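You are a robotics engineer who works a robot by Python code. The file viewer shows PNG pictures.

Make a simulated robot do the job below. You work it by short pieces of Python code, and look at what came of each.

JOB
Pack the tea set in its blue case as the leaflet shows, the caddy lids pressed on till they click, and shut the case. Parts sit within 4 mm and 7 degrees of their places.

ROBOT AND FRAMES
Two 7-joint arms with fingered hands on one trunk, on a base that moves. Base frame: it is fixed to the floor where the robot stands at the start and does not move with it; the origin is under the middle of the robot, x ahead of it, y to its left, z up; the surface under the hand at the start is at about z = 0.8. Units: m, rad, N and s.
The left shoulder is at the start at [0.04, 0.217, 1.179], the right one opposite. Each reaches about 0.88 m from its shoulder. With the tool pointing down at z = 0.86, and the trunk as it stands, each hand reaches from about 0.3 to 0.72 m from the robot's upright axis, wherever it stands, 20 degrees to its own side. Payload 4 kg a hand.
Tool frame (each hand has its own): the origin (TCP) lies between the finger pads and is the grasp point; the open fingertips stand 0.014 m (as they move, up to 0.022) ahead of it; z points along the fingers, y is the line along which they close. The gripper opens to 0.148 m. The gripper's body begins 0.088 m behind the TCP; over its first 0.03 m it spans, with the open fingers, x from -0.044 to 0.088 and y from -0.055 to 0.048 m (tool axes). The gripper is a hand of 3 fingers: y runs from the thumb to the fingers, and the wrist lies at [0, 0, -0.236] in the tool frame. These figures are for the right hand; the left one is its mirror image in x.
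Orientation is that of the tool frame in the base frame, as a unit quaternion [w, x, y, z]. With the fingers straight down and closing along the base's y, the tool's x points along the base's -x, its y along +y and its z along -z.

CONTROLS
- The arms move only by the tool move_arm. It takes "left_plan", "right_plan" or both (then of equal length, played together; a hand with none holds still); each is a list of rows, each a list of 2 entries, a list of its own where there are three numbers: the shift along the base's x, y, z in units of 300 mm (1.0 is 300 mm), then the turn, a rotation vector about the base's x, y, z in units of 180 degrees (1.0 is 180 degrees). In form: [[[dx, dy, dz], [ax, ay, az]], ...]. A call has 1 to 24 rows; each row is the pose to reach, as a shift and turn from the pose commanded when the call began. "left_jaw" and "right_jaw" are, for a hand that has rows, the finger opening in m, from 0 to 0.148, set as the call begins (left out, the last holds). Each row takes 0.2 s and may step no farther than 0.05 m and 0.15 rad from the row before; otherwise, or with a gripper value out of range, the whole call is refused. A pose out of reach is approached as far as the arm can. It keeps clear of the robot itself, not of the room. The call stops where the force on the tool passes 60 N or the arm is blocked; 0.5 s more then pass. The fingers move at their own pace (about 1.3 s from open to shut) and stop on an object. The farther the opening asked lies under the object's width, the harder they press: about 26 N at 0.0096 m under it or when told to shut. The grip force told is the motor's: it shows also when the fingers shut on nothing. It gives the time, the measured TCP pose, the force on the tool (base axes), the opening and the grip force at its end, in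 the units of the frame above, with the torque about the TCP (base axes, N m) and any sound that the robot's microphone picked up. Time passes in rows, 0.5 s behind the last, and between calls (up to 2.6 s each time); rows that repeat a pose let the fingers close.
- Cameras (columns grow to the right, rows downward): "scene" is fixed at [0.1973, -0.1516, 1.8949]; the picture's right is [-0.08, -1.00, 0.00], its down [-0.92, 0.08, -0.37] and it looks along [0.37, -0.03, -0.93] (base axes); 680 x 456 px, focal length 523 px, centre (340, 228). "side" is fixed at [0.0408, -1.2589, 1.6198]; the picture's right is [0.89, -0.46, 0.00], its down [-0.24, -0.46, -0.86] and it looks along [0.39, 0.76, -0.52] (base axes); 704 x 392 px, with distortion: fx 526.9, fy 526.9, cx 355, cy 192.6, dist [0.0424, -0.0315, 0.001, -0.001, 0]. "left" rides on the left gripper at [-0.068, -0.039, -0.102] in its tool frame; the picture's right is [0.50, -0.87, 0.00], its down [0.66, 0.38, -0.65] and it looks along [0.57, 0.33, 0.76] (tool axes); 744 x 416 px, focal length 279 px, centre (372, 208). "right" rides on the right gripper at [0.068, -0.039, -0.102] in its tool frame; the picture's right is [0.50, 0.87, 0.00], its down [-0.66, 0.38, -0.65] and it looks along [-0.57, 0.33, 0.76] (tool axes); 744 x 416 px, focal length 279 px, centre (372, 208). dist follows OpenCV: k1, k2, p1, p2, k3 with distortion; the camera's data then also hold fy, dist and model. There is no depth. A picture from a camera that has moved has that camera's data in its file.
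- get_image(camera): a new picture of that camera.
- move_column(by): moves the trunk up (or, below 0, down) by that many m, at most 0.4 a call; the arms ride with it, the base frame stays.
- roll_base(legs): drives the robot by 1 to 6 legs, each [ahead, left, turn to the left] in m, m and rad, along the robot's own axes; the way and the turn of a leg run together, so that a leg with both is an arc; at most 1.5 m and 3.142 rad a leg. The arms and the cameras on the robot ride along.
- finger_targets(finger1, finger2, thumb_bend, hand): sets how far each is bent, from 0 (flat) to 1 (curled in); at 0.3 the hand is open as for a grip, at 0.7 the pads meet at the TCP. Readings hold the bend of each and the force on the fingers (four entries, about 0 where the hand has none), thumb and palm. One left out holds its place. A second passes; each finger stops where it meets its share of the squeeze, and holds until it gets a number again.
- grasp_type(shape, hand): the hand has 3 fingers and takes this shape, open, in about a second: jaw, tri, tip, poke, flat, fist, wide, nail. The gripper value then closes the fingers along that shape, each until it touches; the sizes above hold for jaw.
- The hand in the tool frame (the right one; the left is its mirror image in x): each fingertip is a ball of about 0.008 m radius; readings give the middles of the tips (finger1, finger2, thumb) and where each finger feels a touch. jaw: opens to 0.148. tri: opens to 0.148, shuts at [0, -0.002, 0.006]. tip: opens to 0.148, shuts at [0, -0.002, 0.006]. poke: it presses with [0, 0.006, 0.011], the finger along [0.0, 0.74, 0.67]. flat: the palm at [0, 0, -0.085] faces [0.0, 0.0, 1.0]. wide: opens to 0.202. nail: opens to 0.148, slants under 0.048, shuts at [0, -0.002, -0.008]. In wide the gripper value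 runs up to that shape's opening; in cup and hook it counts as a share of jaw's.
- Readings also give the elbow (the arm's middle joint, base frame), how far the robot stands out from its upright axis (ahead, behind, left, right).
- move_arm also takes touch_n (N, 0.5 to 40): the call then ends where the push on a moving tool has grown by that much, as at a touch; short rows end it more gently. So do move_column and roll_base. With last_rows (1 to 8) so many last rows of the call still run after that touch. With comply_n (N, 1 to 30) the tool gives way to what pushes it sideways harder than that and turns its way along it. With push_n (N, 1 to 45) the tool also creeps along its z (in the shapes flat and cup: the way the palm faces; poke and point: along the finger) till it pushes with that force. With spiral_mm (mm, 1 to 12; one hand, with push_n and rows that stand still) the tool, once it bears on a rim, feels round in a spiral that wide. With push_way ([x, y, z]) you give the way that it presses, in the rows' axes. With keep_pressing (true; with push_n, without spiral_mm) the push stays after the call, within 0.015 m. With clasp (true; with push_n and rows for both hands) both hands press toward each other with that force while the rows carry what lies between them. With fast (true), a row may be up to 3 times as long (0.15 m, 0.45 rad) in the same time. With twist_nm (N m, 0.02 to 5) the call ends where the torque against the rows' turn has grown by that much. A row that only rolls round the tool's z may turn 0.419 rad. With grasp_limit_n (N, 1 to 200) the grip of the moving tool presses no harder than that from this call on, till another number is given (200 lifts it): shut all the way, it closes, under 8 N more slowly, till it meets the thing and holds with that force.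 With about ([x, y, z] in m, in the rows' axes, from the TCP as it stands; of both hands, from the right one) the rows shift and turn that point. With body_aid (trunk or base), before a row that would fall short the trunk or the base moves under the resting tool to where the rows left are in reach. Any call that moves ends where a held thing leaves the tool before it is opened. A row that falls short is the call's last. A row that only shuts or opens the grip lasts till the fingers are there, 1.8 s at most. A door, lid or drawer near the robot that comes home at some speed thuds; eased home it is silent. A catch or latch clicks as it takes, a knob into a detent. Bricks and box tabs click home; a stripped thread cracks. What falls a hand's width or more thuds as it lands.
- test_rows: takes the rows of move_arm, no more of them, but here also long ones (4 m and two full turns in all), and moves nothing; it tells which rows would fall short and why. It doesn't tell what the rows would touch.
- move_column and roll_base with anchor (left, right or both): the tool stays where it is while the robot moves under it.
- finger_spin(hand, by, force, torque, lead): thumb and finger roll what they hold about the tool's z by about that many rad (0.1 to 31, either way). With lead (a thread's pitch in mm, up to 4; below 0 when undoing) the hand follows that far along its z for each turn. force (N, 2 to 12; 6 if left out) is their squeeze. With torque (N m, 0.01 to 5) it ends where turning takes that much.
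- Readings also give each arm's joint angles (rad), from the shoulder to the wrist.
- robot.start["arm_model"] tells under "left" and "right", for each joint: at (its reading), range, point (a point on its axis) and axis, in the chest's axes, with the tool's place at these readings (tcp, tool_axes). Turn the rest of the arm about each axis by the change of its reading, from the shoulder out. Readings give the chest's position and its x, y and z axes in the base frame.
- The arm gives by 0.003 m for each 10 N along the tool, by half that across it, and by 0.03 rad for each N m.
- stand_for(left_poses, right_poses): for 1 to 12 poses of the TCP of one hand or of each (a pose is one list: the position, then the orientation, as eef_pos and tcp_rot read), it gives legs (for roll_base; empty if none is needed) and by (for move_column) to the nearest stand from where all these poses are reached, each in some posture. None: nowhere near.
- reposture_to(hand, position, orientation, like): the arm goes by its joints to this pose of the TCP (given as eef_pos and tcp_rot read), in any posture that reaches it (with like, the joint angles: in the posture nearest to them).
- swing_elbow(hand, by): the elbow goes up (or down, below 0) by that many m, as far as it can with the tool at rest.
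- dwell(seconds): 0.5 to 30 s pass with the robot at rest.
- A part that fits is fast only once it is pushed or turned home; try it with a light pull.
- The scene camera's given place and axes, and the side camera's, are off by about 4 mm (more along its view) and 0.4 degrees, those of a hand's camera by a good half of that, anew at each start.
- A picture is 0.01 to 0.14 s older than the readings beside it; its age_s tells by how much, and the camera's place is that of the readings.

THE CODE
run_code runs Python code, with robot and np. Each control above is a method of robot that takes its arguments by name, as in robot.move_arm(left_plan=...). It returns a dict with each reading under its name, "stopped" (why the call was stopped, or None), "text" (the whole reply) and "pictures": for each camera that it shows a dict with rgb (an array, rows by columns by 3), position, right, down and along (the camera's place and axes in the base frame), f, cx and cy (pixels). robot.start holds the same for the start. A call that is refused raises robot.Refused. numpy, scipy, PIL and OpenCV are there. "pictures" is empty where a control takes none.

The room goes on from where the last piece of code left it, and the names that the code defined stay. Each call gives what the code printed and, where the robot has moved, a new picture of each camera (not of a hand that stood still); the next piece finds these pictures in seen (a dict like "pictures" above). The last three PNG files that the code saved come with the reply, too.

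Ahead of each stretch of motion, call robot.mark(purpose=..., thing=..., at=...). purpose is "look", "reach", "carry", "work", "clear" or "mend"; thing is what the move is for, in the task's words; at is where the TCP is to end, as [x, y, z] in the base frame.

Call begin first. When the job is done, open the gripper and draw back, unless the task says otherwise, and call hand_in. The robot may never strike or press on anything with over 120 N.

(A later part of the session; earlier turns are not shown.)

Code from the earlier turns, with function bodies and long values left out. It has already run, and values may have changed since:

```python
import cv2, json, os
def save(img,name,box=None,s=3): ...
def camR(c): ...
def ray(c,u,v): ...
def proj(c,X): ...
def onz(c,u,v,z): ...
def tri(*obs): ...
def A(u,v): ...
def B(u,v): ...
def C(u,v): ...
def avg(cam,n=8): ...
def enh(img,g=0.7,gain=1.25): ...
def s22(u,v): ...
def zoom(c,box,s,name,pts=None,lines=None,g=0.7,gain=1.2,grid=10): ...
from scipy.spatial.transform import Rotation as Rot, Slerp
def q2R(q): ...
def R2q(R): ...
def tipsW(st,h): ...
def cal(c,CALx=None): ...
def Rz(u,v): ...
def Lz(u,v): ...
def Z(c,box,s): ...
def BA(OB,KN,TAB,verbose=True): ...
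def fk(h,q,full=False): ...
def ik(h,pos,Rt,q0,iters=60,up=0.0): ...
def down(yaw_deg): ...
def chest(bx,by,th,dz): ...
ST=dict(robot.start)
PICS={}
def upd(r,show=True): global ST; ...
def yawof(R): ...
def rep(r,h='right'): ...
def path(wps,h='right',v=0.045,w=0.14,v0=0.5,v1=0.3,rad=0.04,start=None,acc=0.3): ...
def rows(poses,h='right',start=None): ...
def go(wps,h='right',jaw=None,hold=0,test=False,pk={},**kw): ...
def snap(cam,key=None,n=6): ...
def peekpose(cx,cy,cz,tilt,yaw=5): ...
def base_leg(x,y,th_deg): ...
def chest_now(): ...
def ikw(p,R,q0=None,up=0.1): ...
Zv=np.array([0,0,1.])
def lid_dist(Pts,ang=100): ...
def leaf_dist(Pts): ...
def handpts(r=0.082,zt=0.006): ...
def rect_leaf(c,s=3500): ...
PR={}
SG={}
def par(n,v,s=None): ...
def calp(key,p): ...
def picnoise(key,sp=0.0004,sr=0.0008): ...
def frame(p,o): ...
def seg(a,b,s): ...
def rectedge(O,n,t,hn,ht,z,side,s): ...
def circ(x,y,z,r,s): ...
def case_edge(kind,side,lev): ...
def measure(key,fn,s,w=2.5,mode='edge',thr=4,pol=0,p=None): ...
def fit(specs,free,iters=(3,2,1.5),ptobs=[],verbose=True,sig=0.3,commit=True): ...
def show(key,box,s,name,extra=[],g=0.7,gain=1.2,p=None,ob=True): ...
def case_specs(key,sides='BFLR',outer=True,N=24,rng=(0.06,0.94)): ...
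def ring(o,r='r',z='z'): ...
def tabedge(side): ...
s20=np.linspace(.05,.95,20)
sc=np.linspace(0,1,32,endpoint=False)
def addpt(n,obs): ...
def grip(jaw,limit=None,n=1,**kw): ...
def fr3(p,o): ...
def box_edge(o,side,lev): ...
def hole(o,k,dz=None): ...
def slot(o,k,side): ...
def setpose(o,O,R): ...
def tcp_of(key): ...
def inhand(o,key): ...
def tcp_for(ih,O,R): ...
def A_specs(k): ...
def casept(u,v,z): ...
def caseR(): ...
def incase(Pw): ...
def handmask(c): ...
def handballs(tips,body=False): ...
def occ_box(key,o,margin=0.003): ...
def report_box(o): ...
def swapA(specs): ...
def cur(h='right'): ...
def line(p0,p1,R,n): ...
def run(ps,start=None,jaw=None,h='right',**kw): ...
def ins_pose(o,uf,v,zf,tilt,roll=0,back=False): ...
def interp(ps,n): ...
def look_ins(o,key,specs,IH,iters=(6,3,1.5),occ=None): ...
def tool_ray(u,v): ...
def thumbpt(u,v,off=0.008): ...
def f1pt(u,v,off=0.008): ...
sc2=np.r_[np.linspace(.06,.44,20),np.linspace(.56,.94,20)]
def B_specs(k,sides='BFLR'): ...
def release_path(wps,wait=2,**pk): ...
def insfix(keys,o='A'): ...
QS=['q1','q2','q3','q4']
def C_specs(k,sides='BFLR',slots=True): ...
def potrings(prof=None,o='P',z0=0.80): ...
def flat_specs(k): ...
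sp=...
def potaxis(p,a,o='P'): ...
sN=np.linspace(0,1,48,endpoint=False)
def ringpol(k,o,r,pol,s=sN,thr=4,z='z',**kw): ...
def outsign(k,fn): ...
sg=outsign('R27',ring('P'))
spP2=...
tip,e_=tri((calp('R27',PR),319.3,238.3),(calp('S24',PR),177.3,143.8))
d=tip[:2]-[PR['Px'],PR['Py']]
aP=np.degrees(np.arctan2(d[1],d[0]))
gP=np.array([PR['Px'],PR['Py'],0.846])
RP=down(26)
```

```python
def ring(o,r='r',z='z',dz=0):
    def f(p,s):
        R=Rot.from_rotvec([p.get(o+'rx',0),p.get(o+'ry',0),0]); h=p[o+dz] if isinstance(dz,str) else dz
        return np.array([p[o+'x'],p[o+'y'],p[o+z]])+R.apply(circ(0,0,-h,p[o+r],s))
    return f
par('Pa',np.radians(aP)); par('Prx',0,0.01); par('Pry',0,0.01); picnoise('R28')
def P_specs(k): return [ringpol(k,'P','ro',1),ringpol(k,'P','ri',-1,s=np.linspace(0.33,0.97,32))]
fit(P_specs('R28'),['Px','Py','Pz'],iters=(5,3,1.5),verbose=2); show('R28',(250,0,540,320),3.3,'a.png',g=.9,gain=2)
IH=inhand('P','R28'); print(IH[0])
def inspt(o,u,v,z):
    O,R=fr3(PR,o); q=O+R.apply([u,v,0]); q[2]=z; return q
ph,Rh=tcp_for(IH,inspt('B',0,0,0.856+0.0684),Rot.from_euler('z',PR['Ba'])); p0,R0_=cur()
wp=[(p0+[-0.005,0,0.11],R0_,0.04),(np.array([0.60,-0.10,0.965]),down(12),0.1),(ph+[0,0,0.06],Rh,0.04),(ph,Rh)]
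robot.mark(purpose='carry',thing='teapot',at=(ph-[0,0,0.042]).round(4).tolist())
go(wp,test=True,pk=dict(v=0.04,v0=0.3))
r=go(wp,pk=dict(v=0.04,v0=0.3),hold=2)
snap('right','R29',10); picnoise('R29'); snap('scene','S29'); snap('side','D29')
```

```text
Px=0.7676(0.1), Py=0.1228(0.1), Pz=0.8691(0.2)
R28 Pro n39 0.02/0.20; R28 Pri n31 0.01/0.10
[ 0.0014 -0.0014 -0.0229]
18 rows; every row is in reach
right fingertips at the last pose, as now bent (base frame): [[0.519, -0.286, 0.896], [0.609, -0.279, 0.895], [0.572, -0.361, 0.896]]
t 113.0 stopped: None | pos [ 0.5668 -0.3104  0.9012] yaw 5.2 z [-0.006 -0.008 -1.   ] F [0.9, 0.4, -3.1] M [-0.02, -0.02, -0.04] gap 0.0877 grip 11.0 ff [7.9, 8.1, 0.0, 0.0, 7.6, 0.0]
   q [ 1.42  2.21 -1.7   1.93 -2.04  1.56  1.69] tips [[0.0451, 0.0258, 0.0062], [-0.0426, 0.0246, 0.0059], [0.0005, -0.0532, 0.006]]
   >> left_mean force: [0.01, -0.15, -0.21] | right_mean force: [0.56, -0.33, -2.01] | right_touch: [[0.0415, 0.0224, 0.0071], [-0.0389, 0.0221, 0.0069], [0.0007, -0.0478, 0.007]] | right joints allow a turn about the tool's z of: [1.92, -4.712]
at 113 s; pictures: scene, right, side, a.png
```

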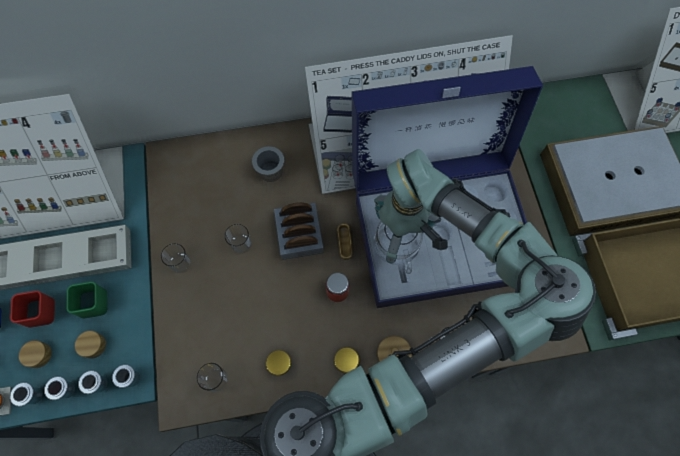

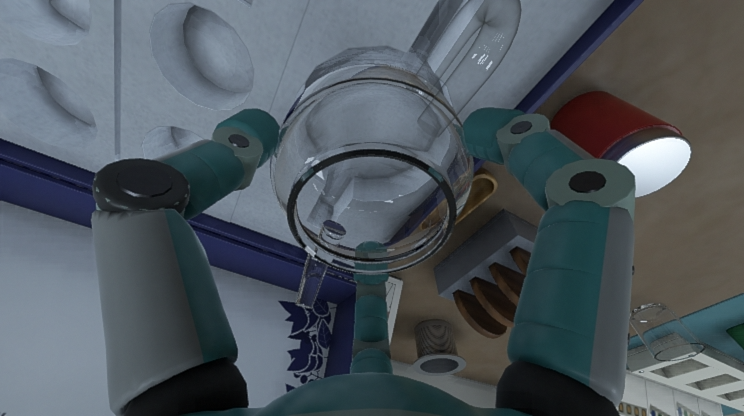

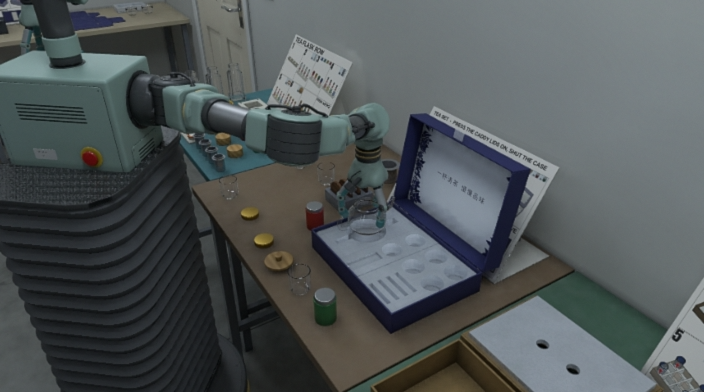

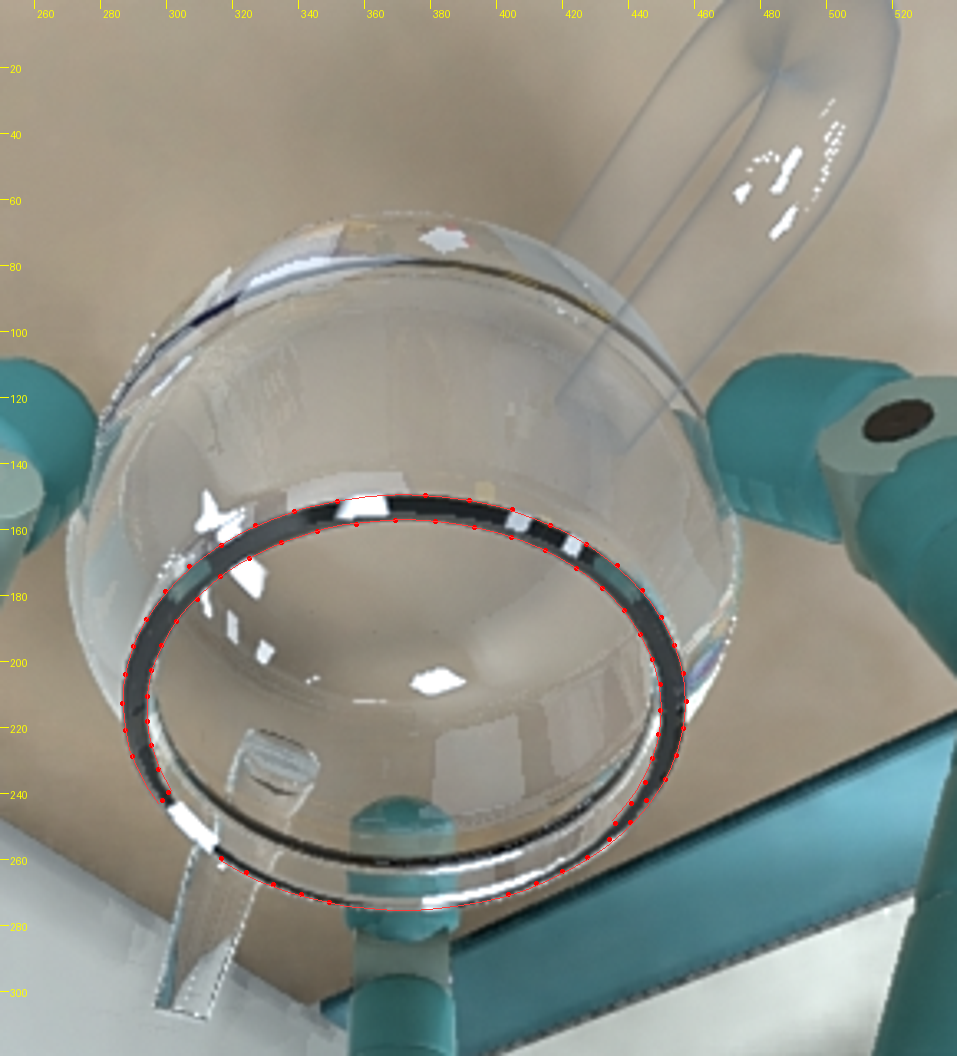

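```python
def hull_of(key,Pw):
    cc=calp(key,PR); Pw=Pw[(Pw-cc['position'])@cc['along']>0.02]
    return cv2.convexHull(np.clip(proj(cc,Pw),-3000,3000).astype(np.int32))[:,0].tolist()
def cyl(c,r,z0,z1): return np.vstack([circ(c[0],c[1],z,r,np.linspace(0,1,24)) for z in(z0,z1)])
PLACED=[]   # point clouds of things that hide the inserts
def register(key,occ=[],feats=None,showit=True,iters=(4,2.5,1.5)):
    kc=key+'c'; PICS[kc]=dict(PICS[key]); PICS[kc].pop('mask',None); picnoise(kc,0.0006,0.001)
    if key+'_0' not in PR: picnoise(key)
    PICS[kc]['occ']=[]
    for o in occ+PLACED:
        try: PICS[kc]['occ'].append(hull_of(key,o))
        except Exception as ex: pass
    s30=np.linspace(.03,.97,30)
    sp=[(kc,h,hole('A',h),sc,dict(thr=2.5,sig=.6)) for h in('h1','h2')]+[(kc,h,hole('C',h),sc,dict(thr=2.5,sig=.6)) for h in QS]+[(kc,'h3',hole('B','h3'),sc2,dict(thr=2.5,sig=.7))]
    sp+=[(kc,o+sd,box_edge(o,sd,'top'),s30,dict(thr=8)) for o,sd in ('AB','BB','CB','BL','CR')]+[(kc,'co'+sd,case_edge('o',sd,'top'),s30,dict(thr=6,sig=.5)) for sd in 'LR']
    if feats: sp=[s for s in sp if s[1] in feats]
    fit(sp,[kc+'_%d'%i for i in range(6)],iters=iters,verbose=3)
    for i in range(6): PR[key+'_%d'%i]=PR[kc+'_%d'%i]
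    if showit: show(kc,(0,0,744,416),2,'a.png',g=.6)
O,R=tcp_of('R29'); setpose('P',O+R.apply(IH[0]),R*IH[1]); pc=fr3(PR,'P')[0]
register('R29',[cyl(pc,0.052,pc[2]-0.07,pc[2]+0.002)],feats=['h1','h2','q1','q2','q3','q4','AB','BB','CB','coL','BL'])
SG['Prx']=(PR['Prx'],0.01); SG['Pry']=(PR['Pry'],0.01)
fit(P_specs('R29'),['Px','Py','Pz','Prx','Pry'],iters=(4,2,1.5),verbose=2); show('R29',(250,0,540,320),3.3,'b.png',g=.7,gain=1.4)
O,R=fr3(PR,'P'); print('bottom offset',(O+R.apply([0,0,-0.0684])-inspt('B',0,0,0.845))*1000,'yaw',np.degrees(PR['Pa']-PR['Ba']))
IH=inhand('P','R29'); st0=tcp_of('R29'); print(IH[0])
```

```text
R29c_0=-0.0007(0.2), R29c_1=0.0006(0.2), R29c_2=0.0003(0.2), R29c_3=-0.0002(0.9), R29c_4=-0.0003(0.9), R29c_5=-0.0006(0.7)
R29c h1 n10 -0.46/0.36; R29c h2 n30 0.23/0.34; R29c q2 n16 -0.56/0.28; R29c q4 n5 -1.11/0.24; R29c CB n11 -0.02/0.05; R29c BL n8 0.00/0.01; R29c coL n3 1.19/0.08
Px=0.5661(0.1), Py=-0.3105(0.1), Pz=0.9234(0.2), Prx=-0.0077(4.1), Pry=0.0030(4.4)
R29 Pro n41 0.02/0.13; R29 Pri n29 -0.01/0.09
bottom offset [-0.1917 -1.4715  9.955 ] yaw 0.030807256712342693
[ 0.0004 -0.002  -0.0222]
at 113 s; pictures: a.png, b.png
```

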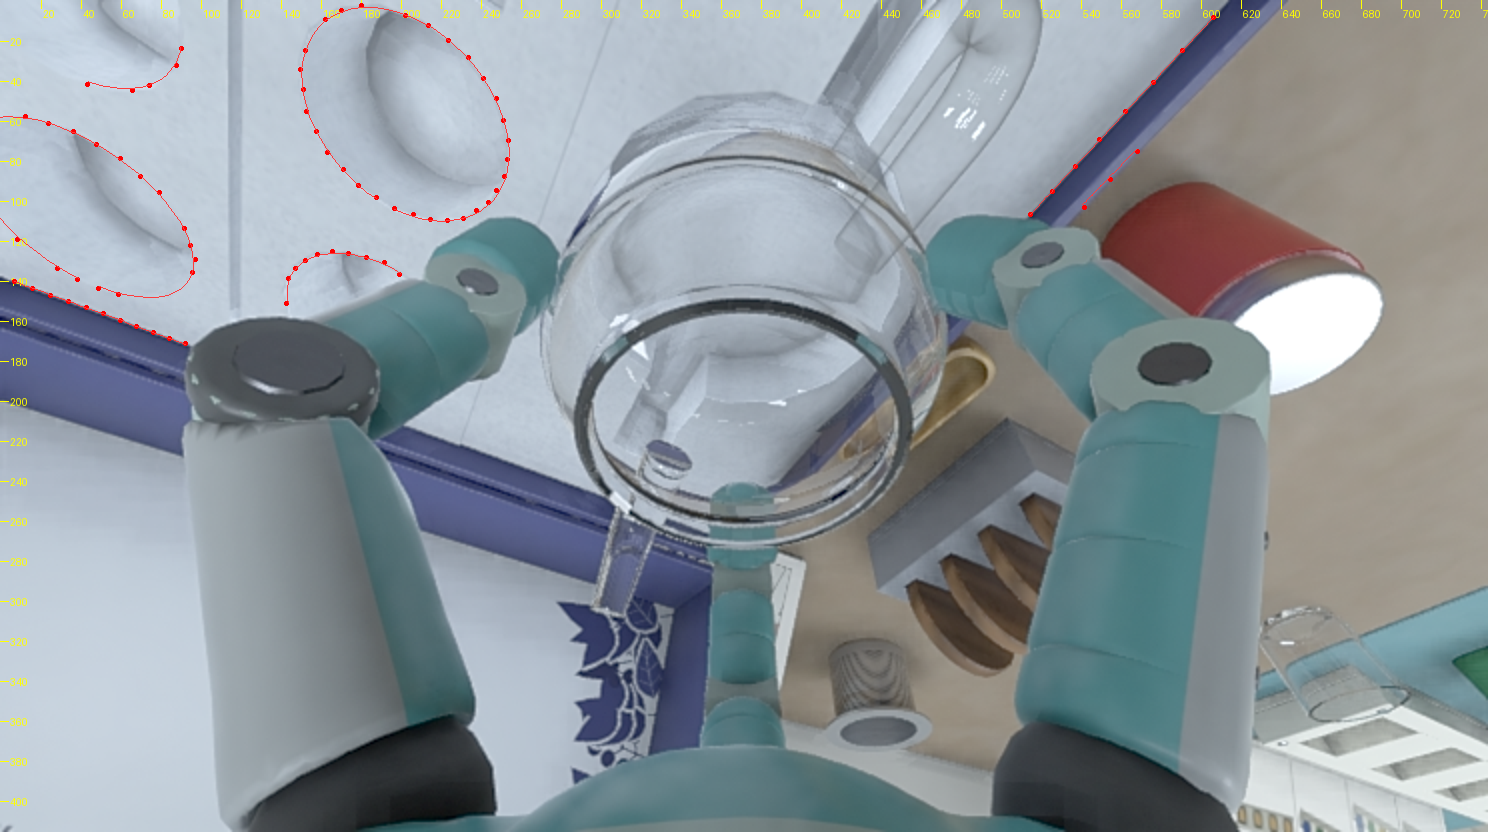

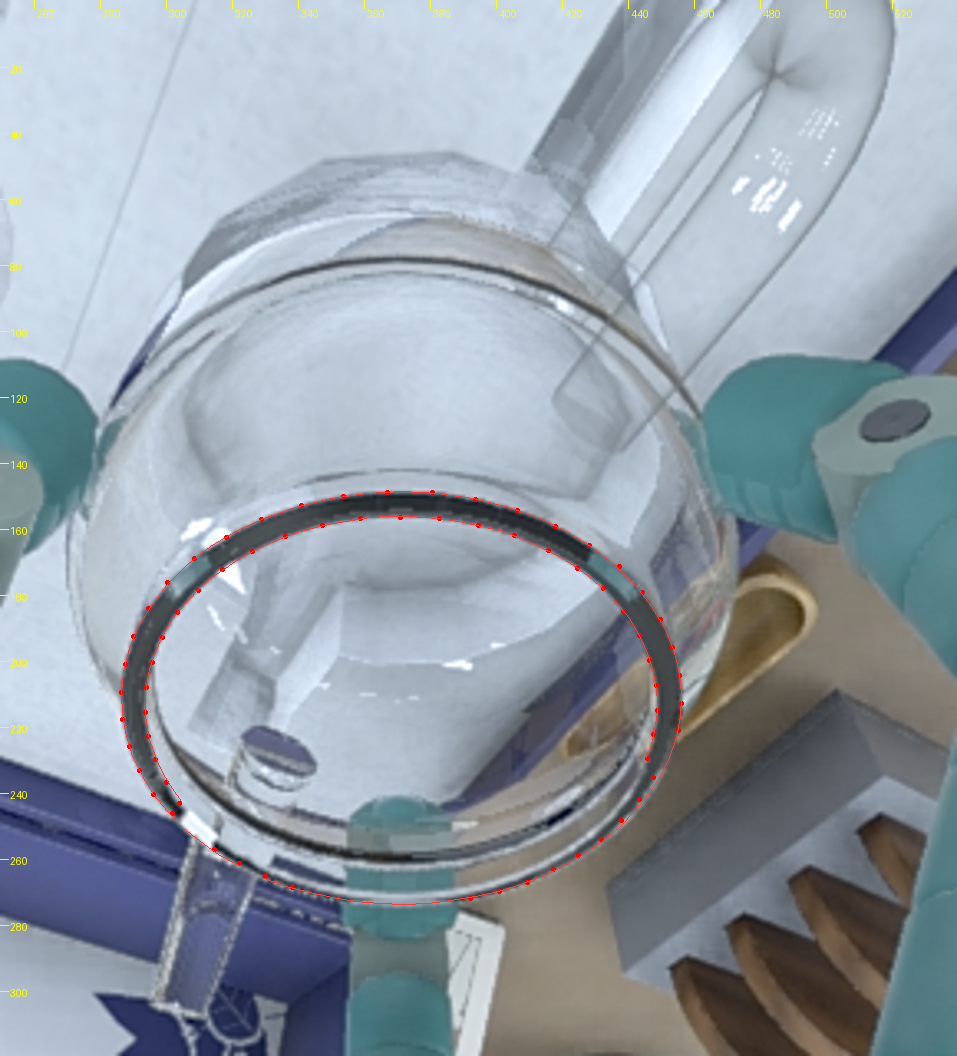

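```python
RBt=Rot.from_euler('z',PR['Ba'])
K=[st0]+[tcp_for(IH,inspt('B',0,0,z+0.0684),RBt) for z in (0.850,0.8115)]
r=run(interp(K,[1,9]),start=st0,touch_n=5)
snap('right','R30'); picnoise('R30'); O,R=tcp_of('R30'); setpose('P',O+R.apply(IH[0]),R*IH[1])
fit(P_specs('R30'),['Px','Py','Pz','Prx','Pry'],iters=(4,2,1.5),verbose=2)
O,R=fr3(PR,'P'); print('bottom offset',(O+R.apply([0,0,-0.0684])-inspt('B',0,0,0.845))*1000)
```

```text
t 115.9 stopped: stopped in row 10 (right hand): the force on the tool changed by as much as was asked; the commanded pose now lies on the row's line, as far along as the tool got | pos [ 0.5671 -0.3072  0.8609] yaw 5.3 z [-0.006  0.004 -1.   ] F [-0.4, -0.2, -0.4] M [0.02, -0.03, -0.04] gap 0.0876 grip 11.2 ff [7.9, 9.1, 0.0, 0.0, 8.3, 0.0]
   q [ 1.48  2.18 -1.85  1.9  -2.05  1.44  1.74] tips [[0.0453, 0.0265, 0.0065], [-0.0437, 0.0239, 0.0061], [0.0005, -0.0532, 0.006]]
   >> right_touch: [[0.0392, 0.0236, 0.0075], [-0.0399, 0.0222, 0.0085], [0.0007, -0.0483, 0.0067]] | right joints allow a turn about the tool's z of: [1.745, -4.887] | stopped in row 10 (right hand): the force on the tool changed by as much as was asked; the commanded pose now lies on the row's line, as far along as the tool got
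Px=0.5646(0.1), Py=-0.3068(0.1), Pz=0.8809(0.2), Prx=-0.0061(4.5), Pry=0.0012(4.3)
R30 Pro n42 0.08/0.20; R30 Pri n30 -0.02/0.06
bottom offset [ -1.6082   2.3073 -32.5342]
at 116 s; pictures: scene, right, side
```

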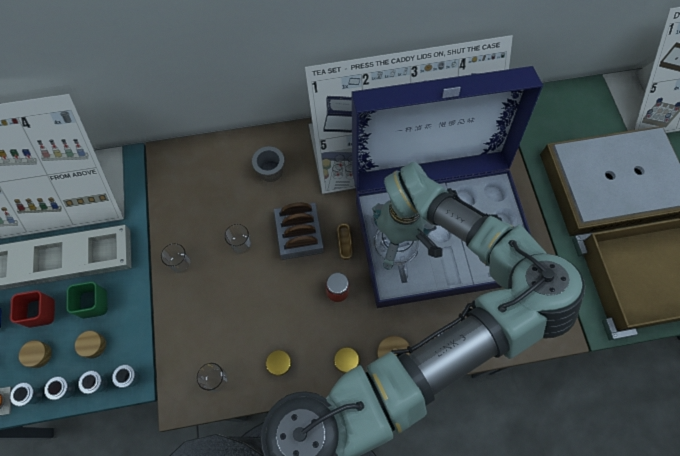

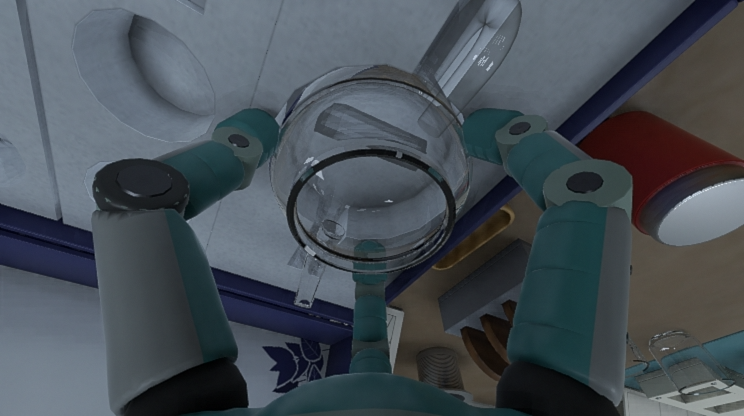

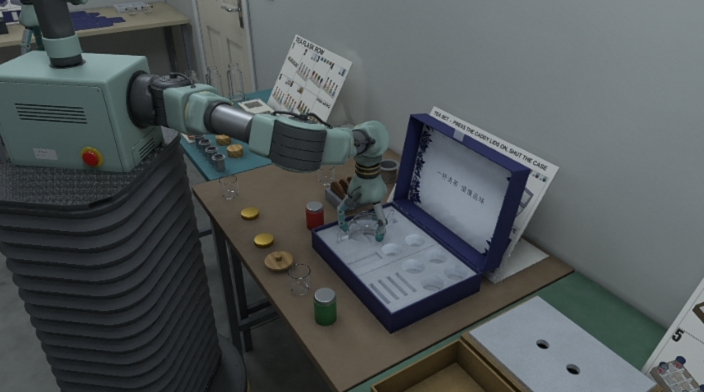

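```python
pc=fr3(PR,'P')[0]
register('R30',[cyl(pc,0.052,0.845,pc[2]+0.002)],feats=['h1','h2','q1','q2','q3','q4','AB','BB','CB','coL','BL'])
fit(P_specs('R30'),['Px','Py','Pz','Prx','Pry'],iters=(4,2,1.5),verbose=2)
O,R=fr3(PR,'P'); print('bottom offset',(O+R.apply([0,0,-0.0684])-inspt('B',0,0,0.845))*1000)
```

```text
R30c_0=-0.0007(0.2), R30c_1=0.0007(0.2), R30c_2=-0.0009(0.2), R30c_3=0.0008(0.8), R30c_4=-0.0004(0.9), R30c_5=-0.0004(0.6)
R30c h1 n9 0.01/0.58; R30c h2 n21 0.49/0.73; R30c q2 n3 -0.85/0.44; R30c AB n6 0.09/0.04; R30c BB n18 0.05/0.04; R30c CB n5 -0.06/0.01; R30c coL n7 -0.04/0.07
Px=0.5649(0.1), Py=-0.3075(0.1), Pz=0.8820(0.2), Prx=-0.0066(4.5), Pry=0.0014(4.3)
R30 Pro n42 0.08/0.18; R30 Pri n30 -0.02/0.06
bottom offset [ -1.2991   1.5666 -31.4446]
at 116 s; pictures: a.png
```

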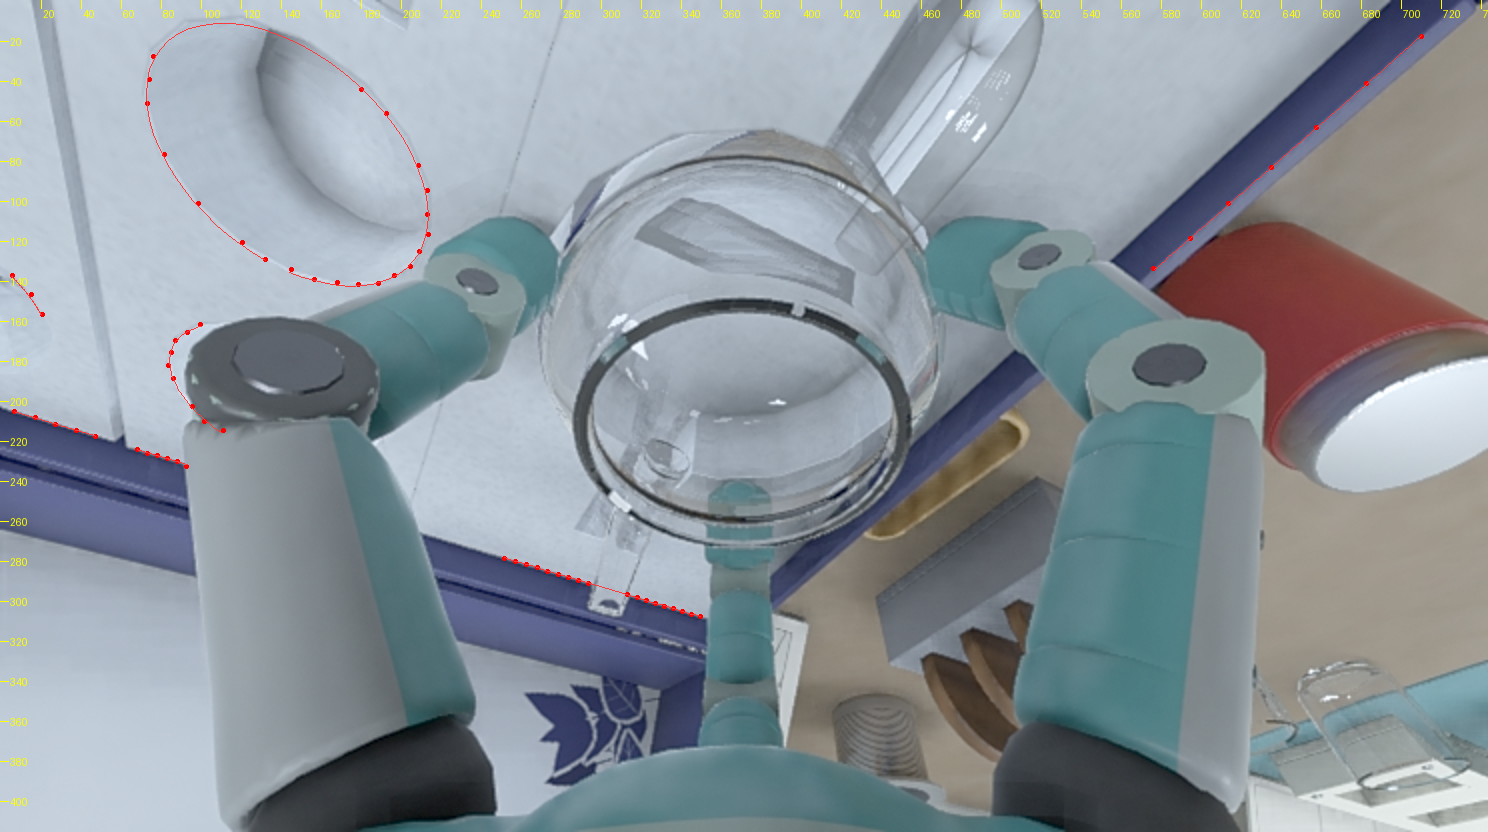

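```python
IH=inhand('P','R30'); p0,R0_=cur(); d=np.array([0.0021,-0.0023,0.0003])
r=run([(p0+d*0.5,R0_),(p0+d,R0_)])
snap('right','R31'); picnoise('R31'); O,R=tcp_of('R31'); setpose('P',O+R.apply(IH[0]),R*IH[1])
register('R31',[cyl(pc,0.052,0.845,pc[2]+0.002)],feats=['h1','h2','q1','q2','q3','q4','AB','BB','CB','coL','BL'],showit=False)
fit(P_specs('R31'),['Px','Py','Pz','Prx','Pry'],iters=(4,2,1.5),verbose=2)
O,R=fr3(PR,'P'); print('bottom offset',(O+R.apply([0,0,-0.0684])-inspt('B',0,0,0.845))*1000)
zoom(PICS['R26'],(0,45,130,165),8,'a.png',g=.8,gain=2); zoom(PICS['R30'],(405,335,485,410),12,'b.png',g=.8,gain=1.6)
```

```text
t 116.6 stopped: None | pos [ 0.568  -0.3111  0.8605] yaw 5.3 z [-0.006  0.004 -1.   ] F [-0.5, 0.7, -1.9] M [0.01, 0.04, -0.01] gap 0.0877 grip 11.4 ff [8.5, 8.9, 0.0, 0.0, 7.8, 0.0]
   q [ 1.48  2.18 -1.85  1.89 -2.04  1.44  1.73] tips [[0.0453, 0.0265, 0.0065], [-0.0432, 0.0239, 0.006], [0.0005, -0.0532, 0.006]]
   >> right_touch: [[0.0406, 0.0231, 0.0073], [-0.0391, 0.0217, 0.0072], [0.0011, -0.0476, 0.0072]] | right joints allow a turn about the tool's z of: [1.92, -4.887]
R31c_0=0.0002(0.2), R31c_1=-0.0009(0.2), R31c_2=-0.0007(0.2), R31c_3=0.0016(0.7), R31c_4=-0.0002(0.9), R31c_5=-0.0002(0.5)
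R31c h1 n5 0.57/0.27; R31c h2 n20 0.55/0.79; R31c q2 n6 -0.35/0.23; R31c AB n4 0.12/0.00; R31c BB n18 0.15/0.07; R31c CB n6 -0.10/0.04; R31c coL n9 -0.12/0.12
Px=0.5656(0.1), Py=-0.3110(0.1), Pz=0.8825(0.2), Prx=-0.0043(4.3), Pry=0.0016(4.3)
R31 Pro n42 0.02/0.15; R31 Pri n28 -0.02/0.08
bottom offset [ -0.5827  -1.714  -30.9082]
at 117 s; pictures: scene, right, side, a.png, b.png
```

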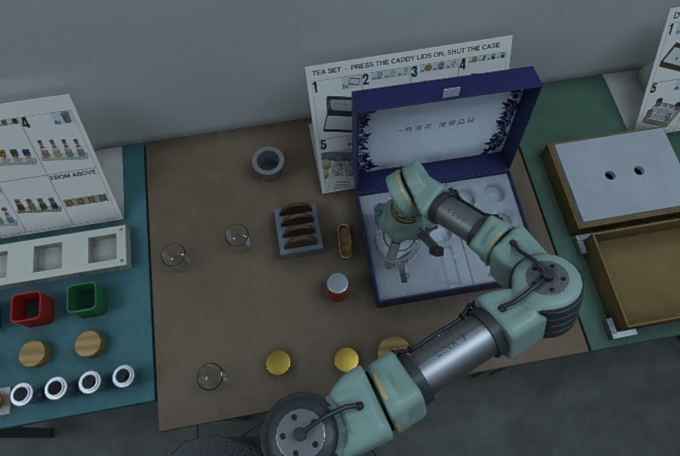

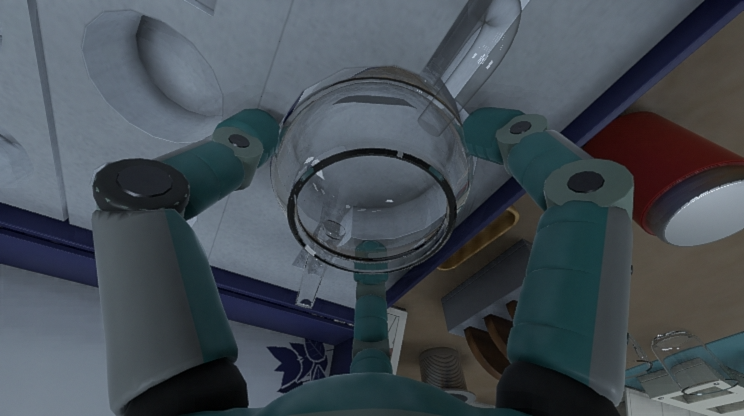

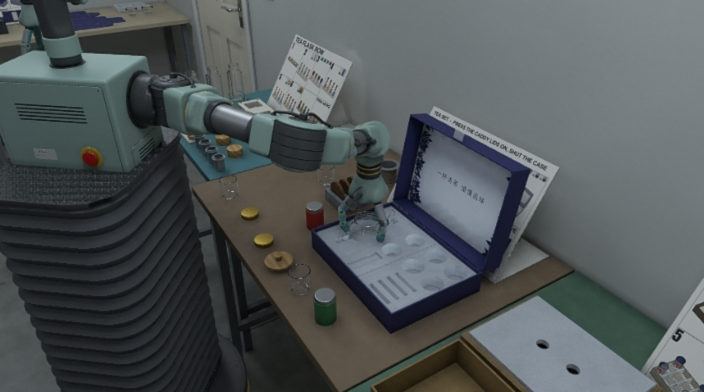

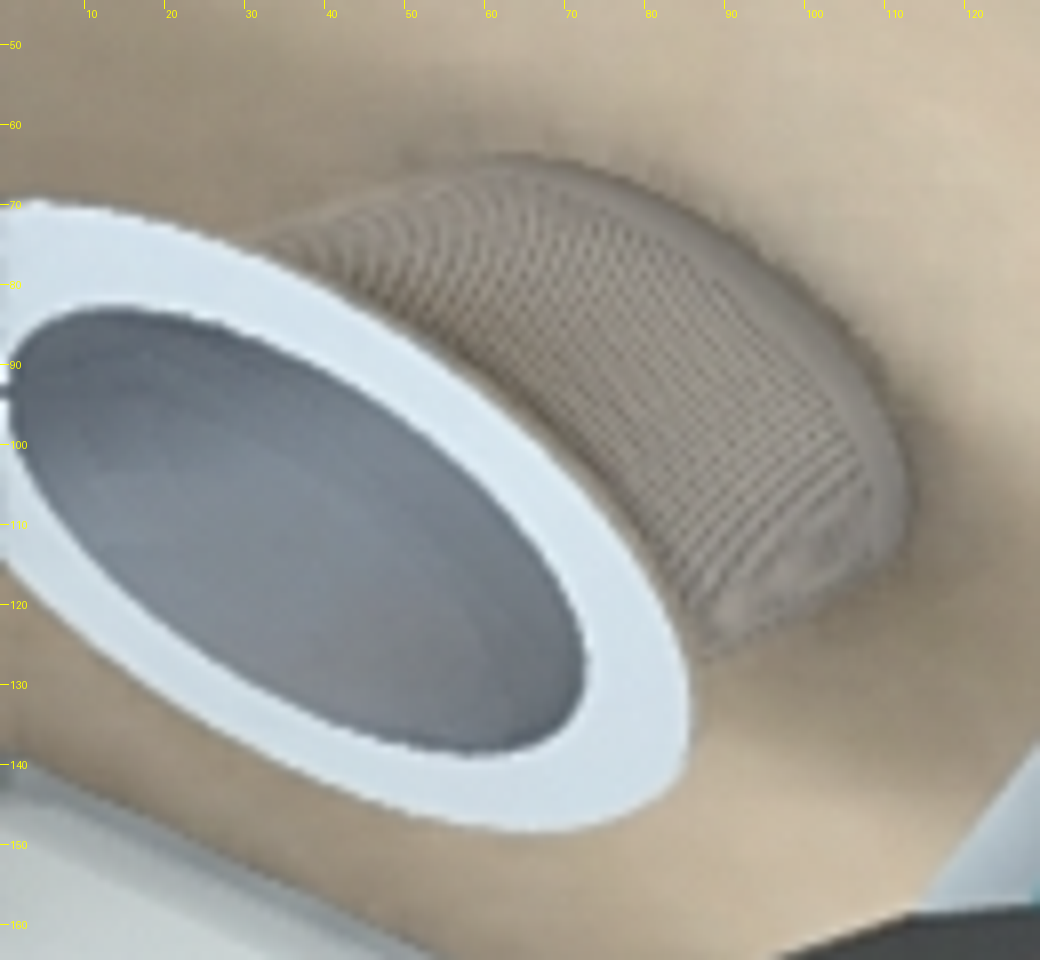

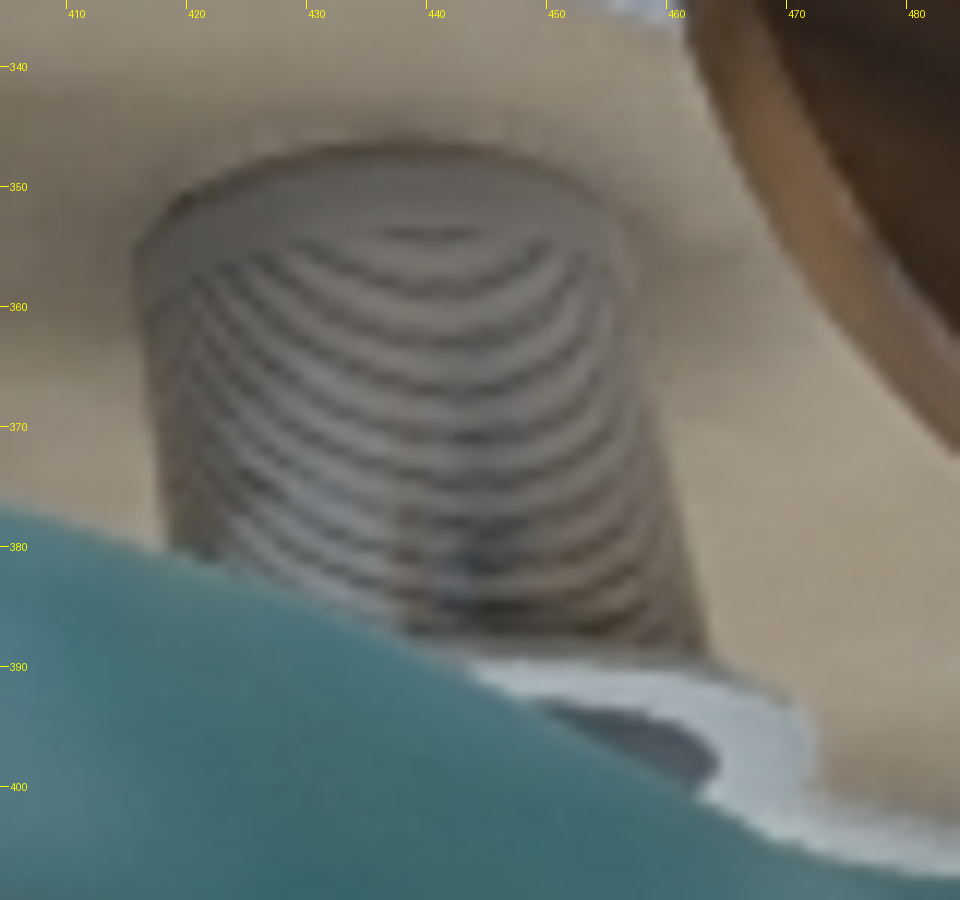

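```python
gI=np.array([PR['infx'],PR['infy'],0.857]); RI=down(15); p0,R0_=cur()
ps=release_path([(p0+[0,0,0.10],R0_,0.04),(np.array([0.63,-0.12,0.97]),down(10),0.08),(gI+[-0.01,0,0.10],RI,0.04),(gI+[0,0,0.04],RI)],wait=3); print(len(ps))
def armclear(ps):
    q=np.array(ST['right_joint angles']); c,Rc=chest_now(); m=[]
    for p,R in ps:
        q,e,er,el=ikw(p,R,q,up=0.0); w=p-R.apply([0,0,0.236]); fa=np.linspace(el,w,8); hp=p+R.apply(HP2)
        m.append((min((lid_dist(fa)-0.06).min(),(lid_dist(hp)-HR2).min()),min((leaf_dist(fa)-0.06).min(),(leaf_dist(hp)-HR2).min())))
    return np.array(m).min(0)
HP2,HR2=handpts(0.07,0.006)
print(armclear(ps+[(gI,RI)]),robot.test_rows(right_plan=rows(ps+[(gI,RI)]))['text'])
```

```text
16
[0.0524 0.0284] every row is in reach
right fingertips at the last pose, as now bent (base frame): [[0.735, -0.029, 0.85], [0.821, -0.009, 0.851], [0.799, -0.094, 0.851]]
at 117 s; pictures: scene, side
```

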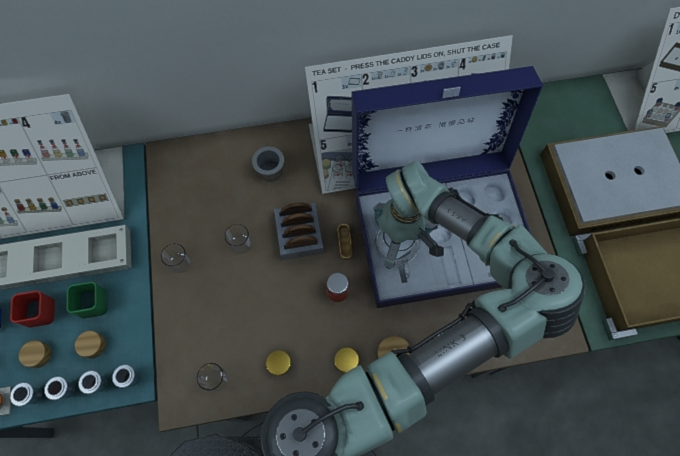

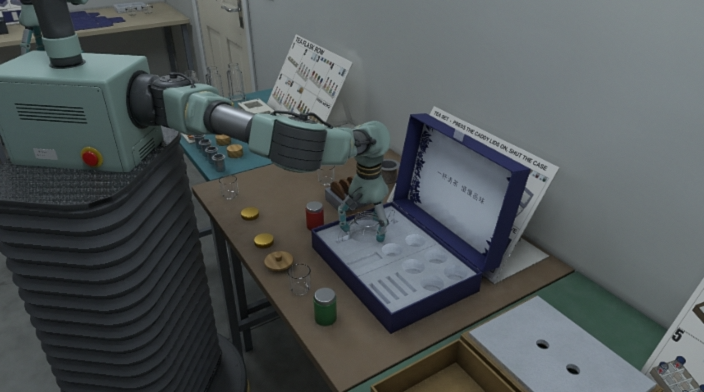

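```python
RI=down(4)
robot.mark(purpose='reach',thing='infuser',at=gI.round(4).tolist())
ps=release_path([(p0+[0,0,0.10],R0_,0.04),(np.array([0.63,-0.12,0.97]),down(5),0.08),(gI+[-0.005,0,0.10],RI,0.04),(gI,RI)],wait=3); print(len(ps),armclear(ps))
r=run(ps,jaw=0.118)
snap('right','R32'); picnoise('R32'); snap('scene','S32'); snap('side','D32')
par('infa',0); par('infrx',0,0.01); par('infry',0,0.01)
def I_specs(k): return [ringpol(k,'inf','r',-1,thr=3),ringpol(k,'inf','ri',1,thr=3)]
fit(I_specs('R32'),['infx','infy','infz'],iters=(9,4,1.5),verbose=2); show('R32',(200,60,560,320),4,'a.png',g=.8,gain=1.6)
print(inhand('inf','R32')[0])
```

```text
17 [0.0528 0.0265]
t 121.6 stopped: None | pos [ 0.7856 -0.042   0.8567] yaw 3.9 z [ 0.006  0.002 -1.   ] F [-0.9, -1.0, 0.6] M [0.0, 0.01, 0.01] gap 0.1156 grip 0.1 ff [0.0, 0.0, 0.0, 0.0, 0.0, 0.0]
   q [ 1.08  1.22 -1.12  0.97 -2.24  1.75  1.64] tips [[0.0573, 0.0335, 0.0053], [-0.058, 0.0345, 0.0056], [-0.0001, -0.0671, 0.0061]]
   >> right joints allow a turn about the tool's z of: [1.396, -4.712]
infx=0.7825(0.1), infy=-0.0446(0.1), infz=0.8551(0.2)
R32 infr n48 0.71/0.26; R32 infri n26 -0.20/0.21
[ 0.0025 -0.003   0.0013]
at 122 s; pictures: scene, right, side, a.png
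```

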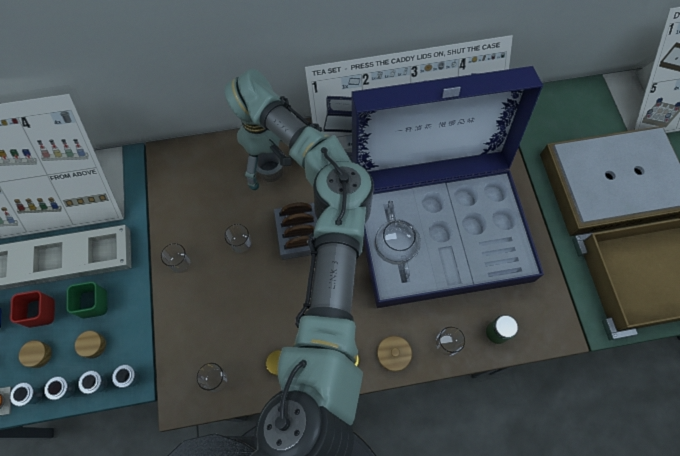

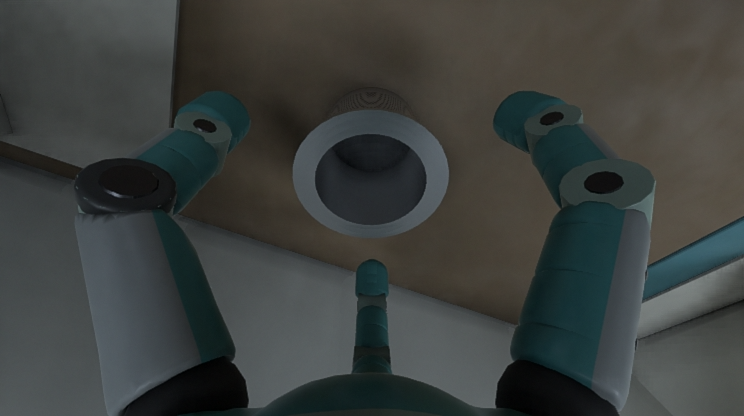

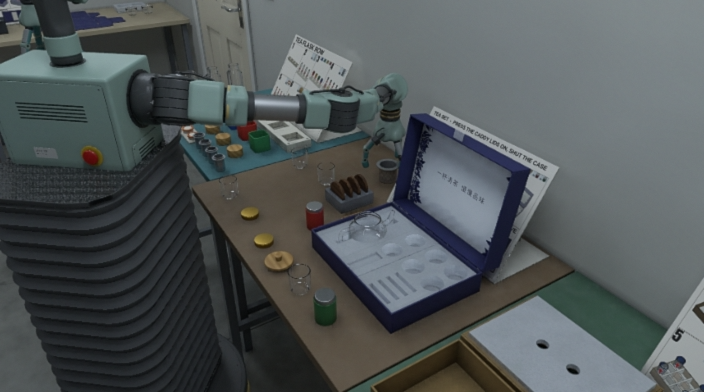

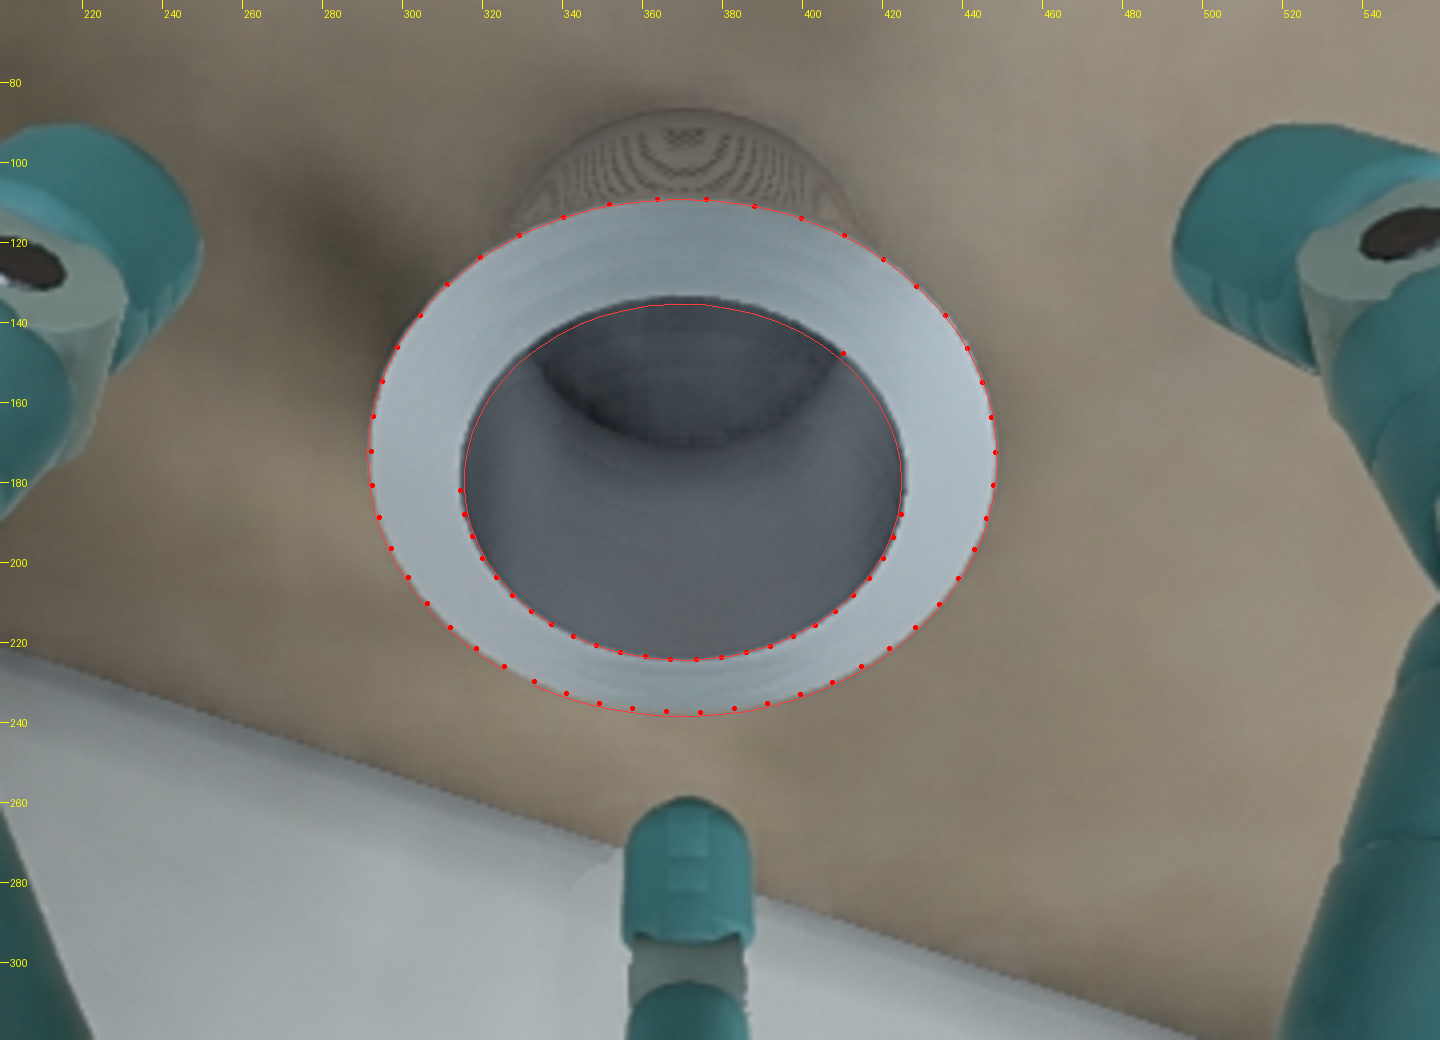

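```python
p0,R0_=cur(); d=np.array([-0.002,-0.0022,0.0008])
r=run([(p0+d,R0_)]*5,jaw=0.0,grasp_limit_n=9)
r=upd(robot.dwell(seconds=0.5))
snap('right','R33'); picnoise('R33')
fit(I_specs('R33'),['infx','infy','infz','infrx','infry','infri'],iters=(9,4,1.5),verbose=2); show('R33',(200,60,560,320),4,'a.png',g=.8,gain=1.6)
IH=inhand('inf','R33'); print(IH[0])
```

```text
t 123.2 stopped: None | pos [ 0.7831 -0.0442  0.8559] yaw 3.9 z [ 0.006  0.002 -1.   ] F [-0.2, 0.9, -0.6] M [0.02, 0.02, 0.02] gap 0.0865 grip 0.0 ff [0.1, 0.0, 0.0, 0.1, 0.0, 0.0]
   q [ 1.07  1.24 -1.12  0.99 -2.23  1.75  1.65] tips [[0.0426, 0.0233, 0.0065], [-0.0428, 0.025, 0.0066], [-0.0002, -0.0529, 0.0057]]
   >> left_mean force: [0.03, 0.1, 0.15] | right_mean force: [0.02, 0.25, 0.27] | right joints allow a turn about the tool's z of: [1.396, -4.712]
t 123.8 stopped: None | pos [ 0.7831 -0.0442  0.8559] yaw 3.9 z [ 0.006  0.002 -1.   ] F [-0.2, 0.7, 0.4] M [0.0, 0.0, 0.03] gap 0.0697 grip 0.3 ff [0.9, 0.7, 0.0, 0.0, 0.7, 0.1]
   q [ 1.07  1.24 -1.12  0.99 -2.23  1.75  1.65] tips [[0.0359, 0.02, 0.0056], [-0.0363, 0.0205, 0.0058], [0.001, -0.0443, 0.0062]]
   >> left_mean force: [-0.13, -0.32, 0.25] | right_mean force: [-0.18, 0.2, -0.35] | right_touch: [[0.0295, 0.0163, 0.0048], [-0.0304, 0.0192, 0.0046], [-0.0011, -0.0377, 0.0055]]
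infx=0.7839(0.1), infy=-0.0458(0.1), infz=0.8537(0.2), infrx=0.0009(4.4), infry=0.0005(4.6), infri=0.0259(0.1)
R33 infr n38 -0.02/0.06; R33 infri n45 -0.00/0.06
[-0.0008 -0.0024  0.0023]
at 124 s; pictures: scene, right, side, a.png
```

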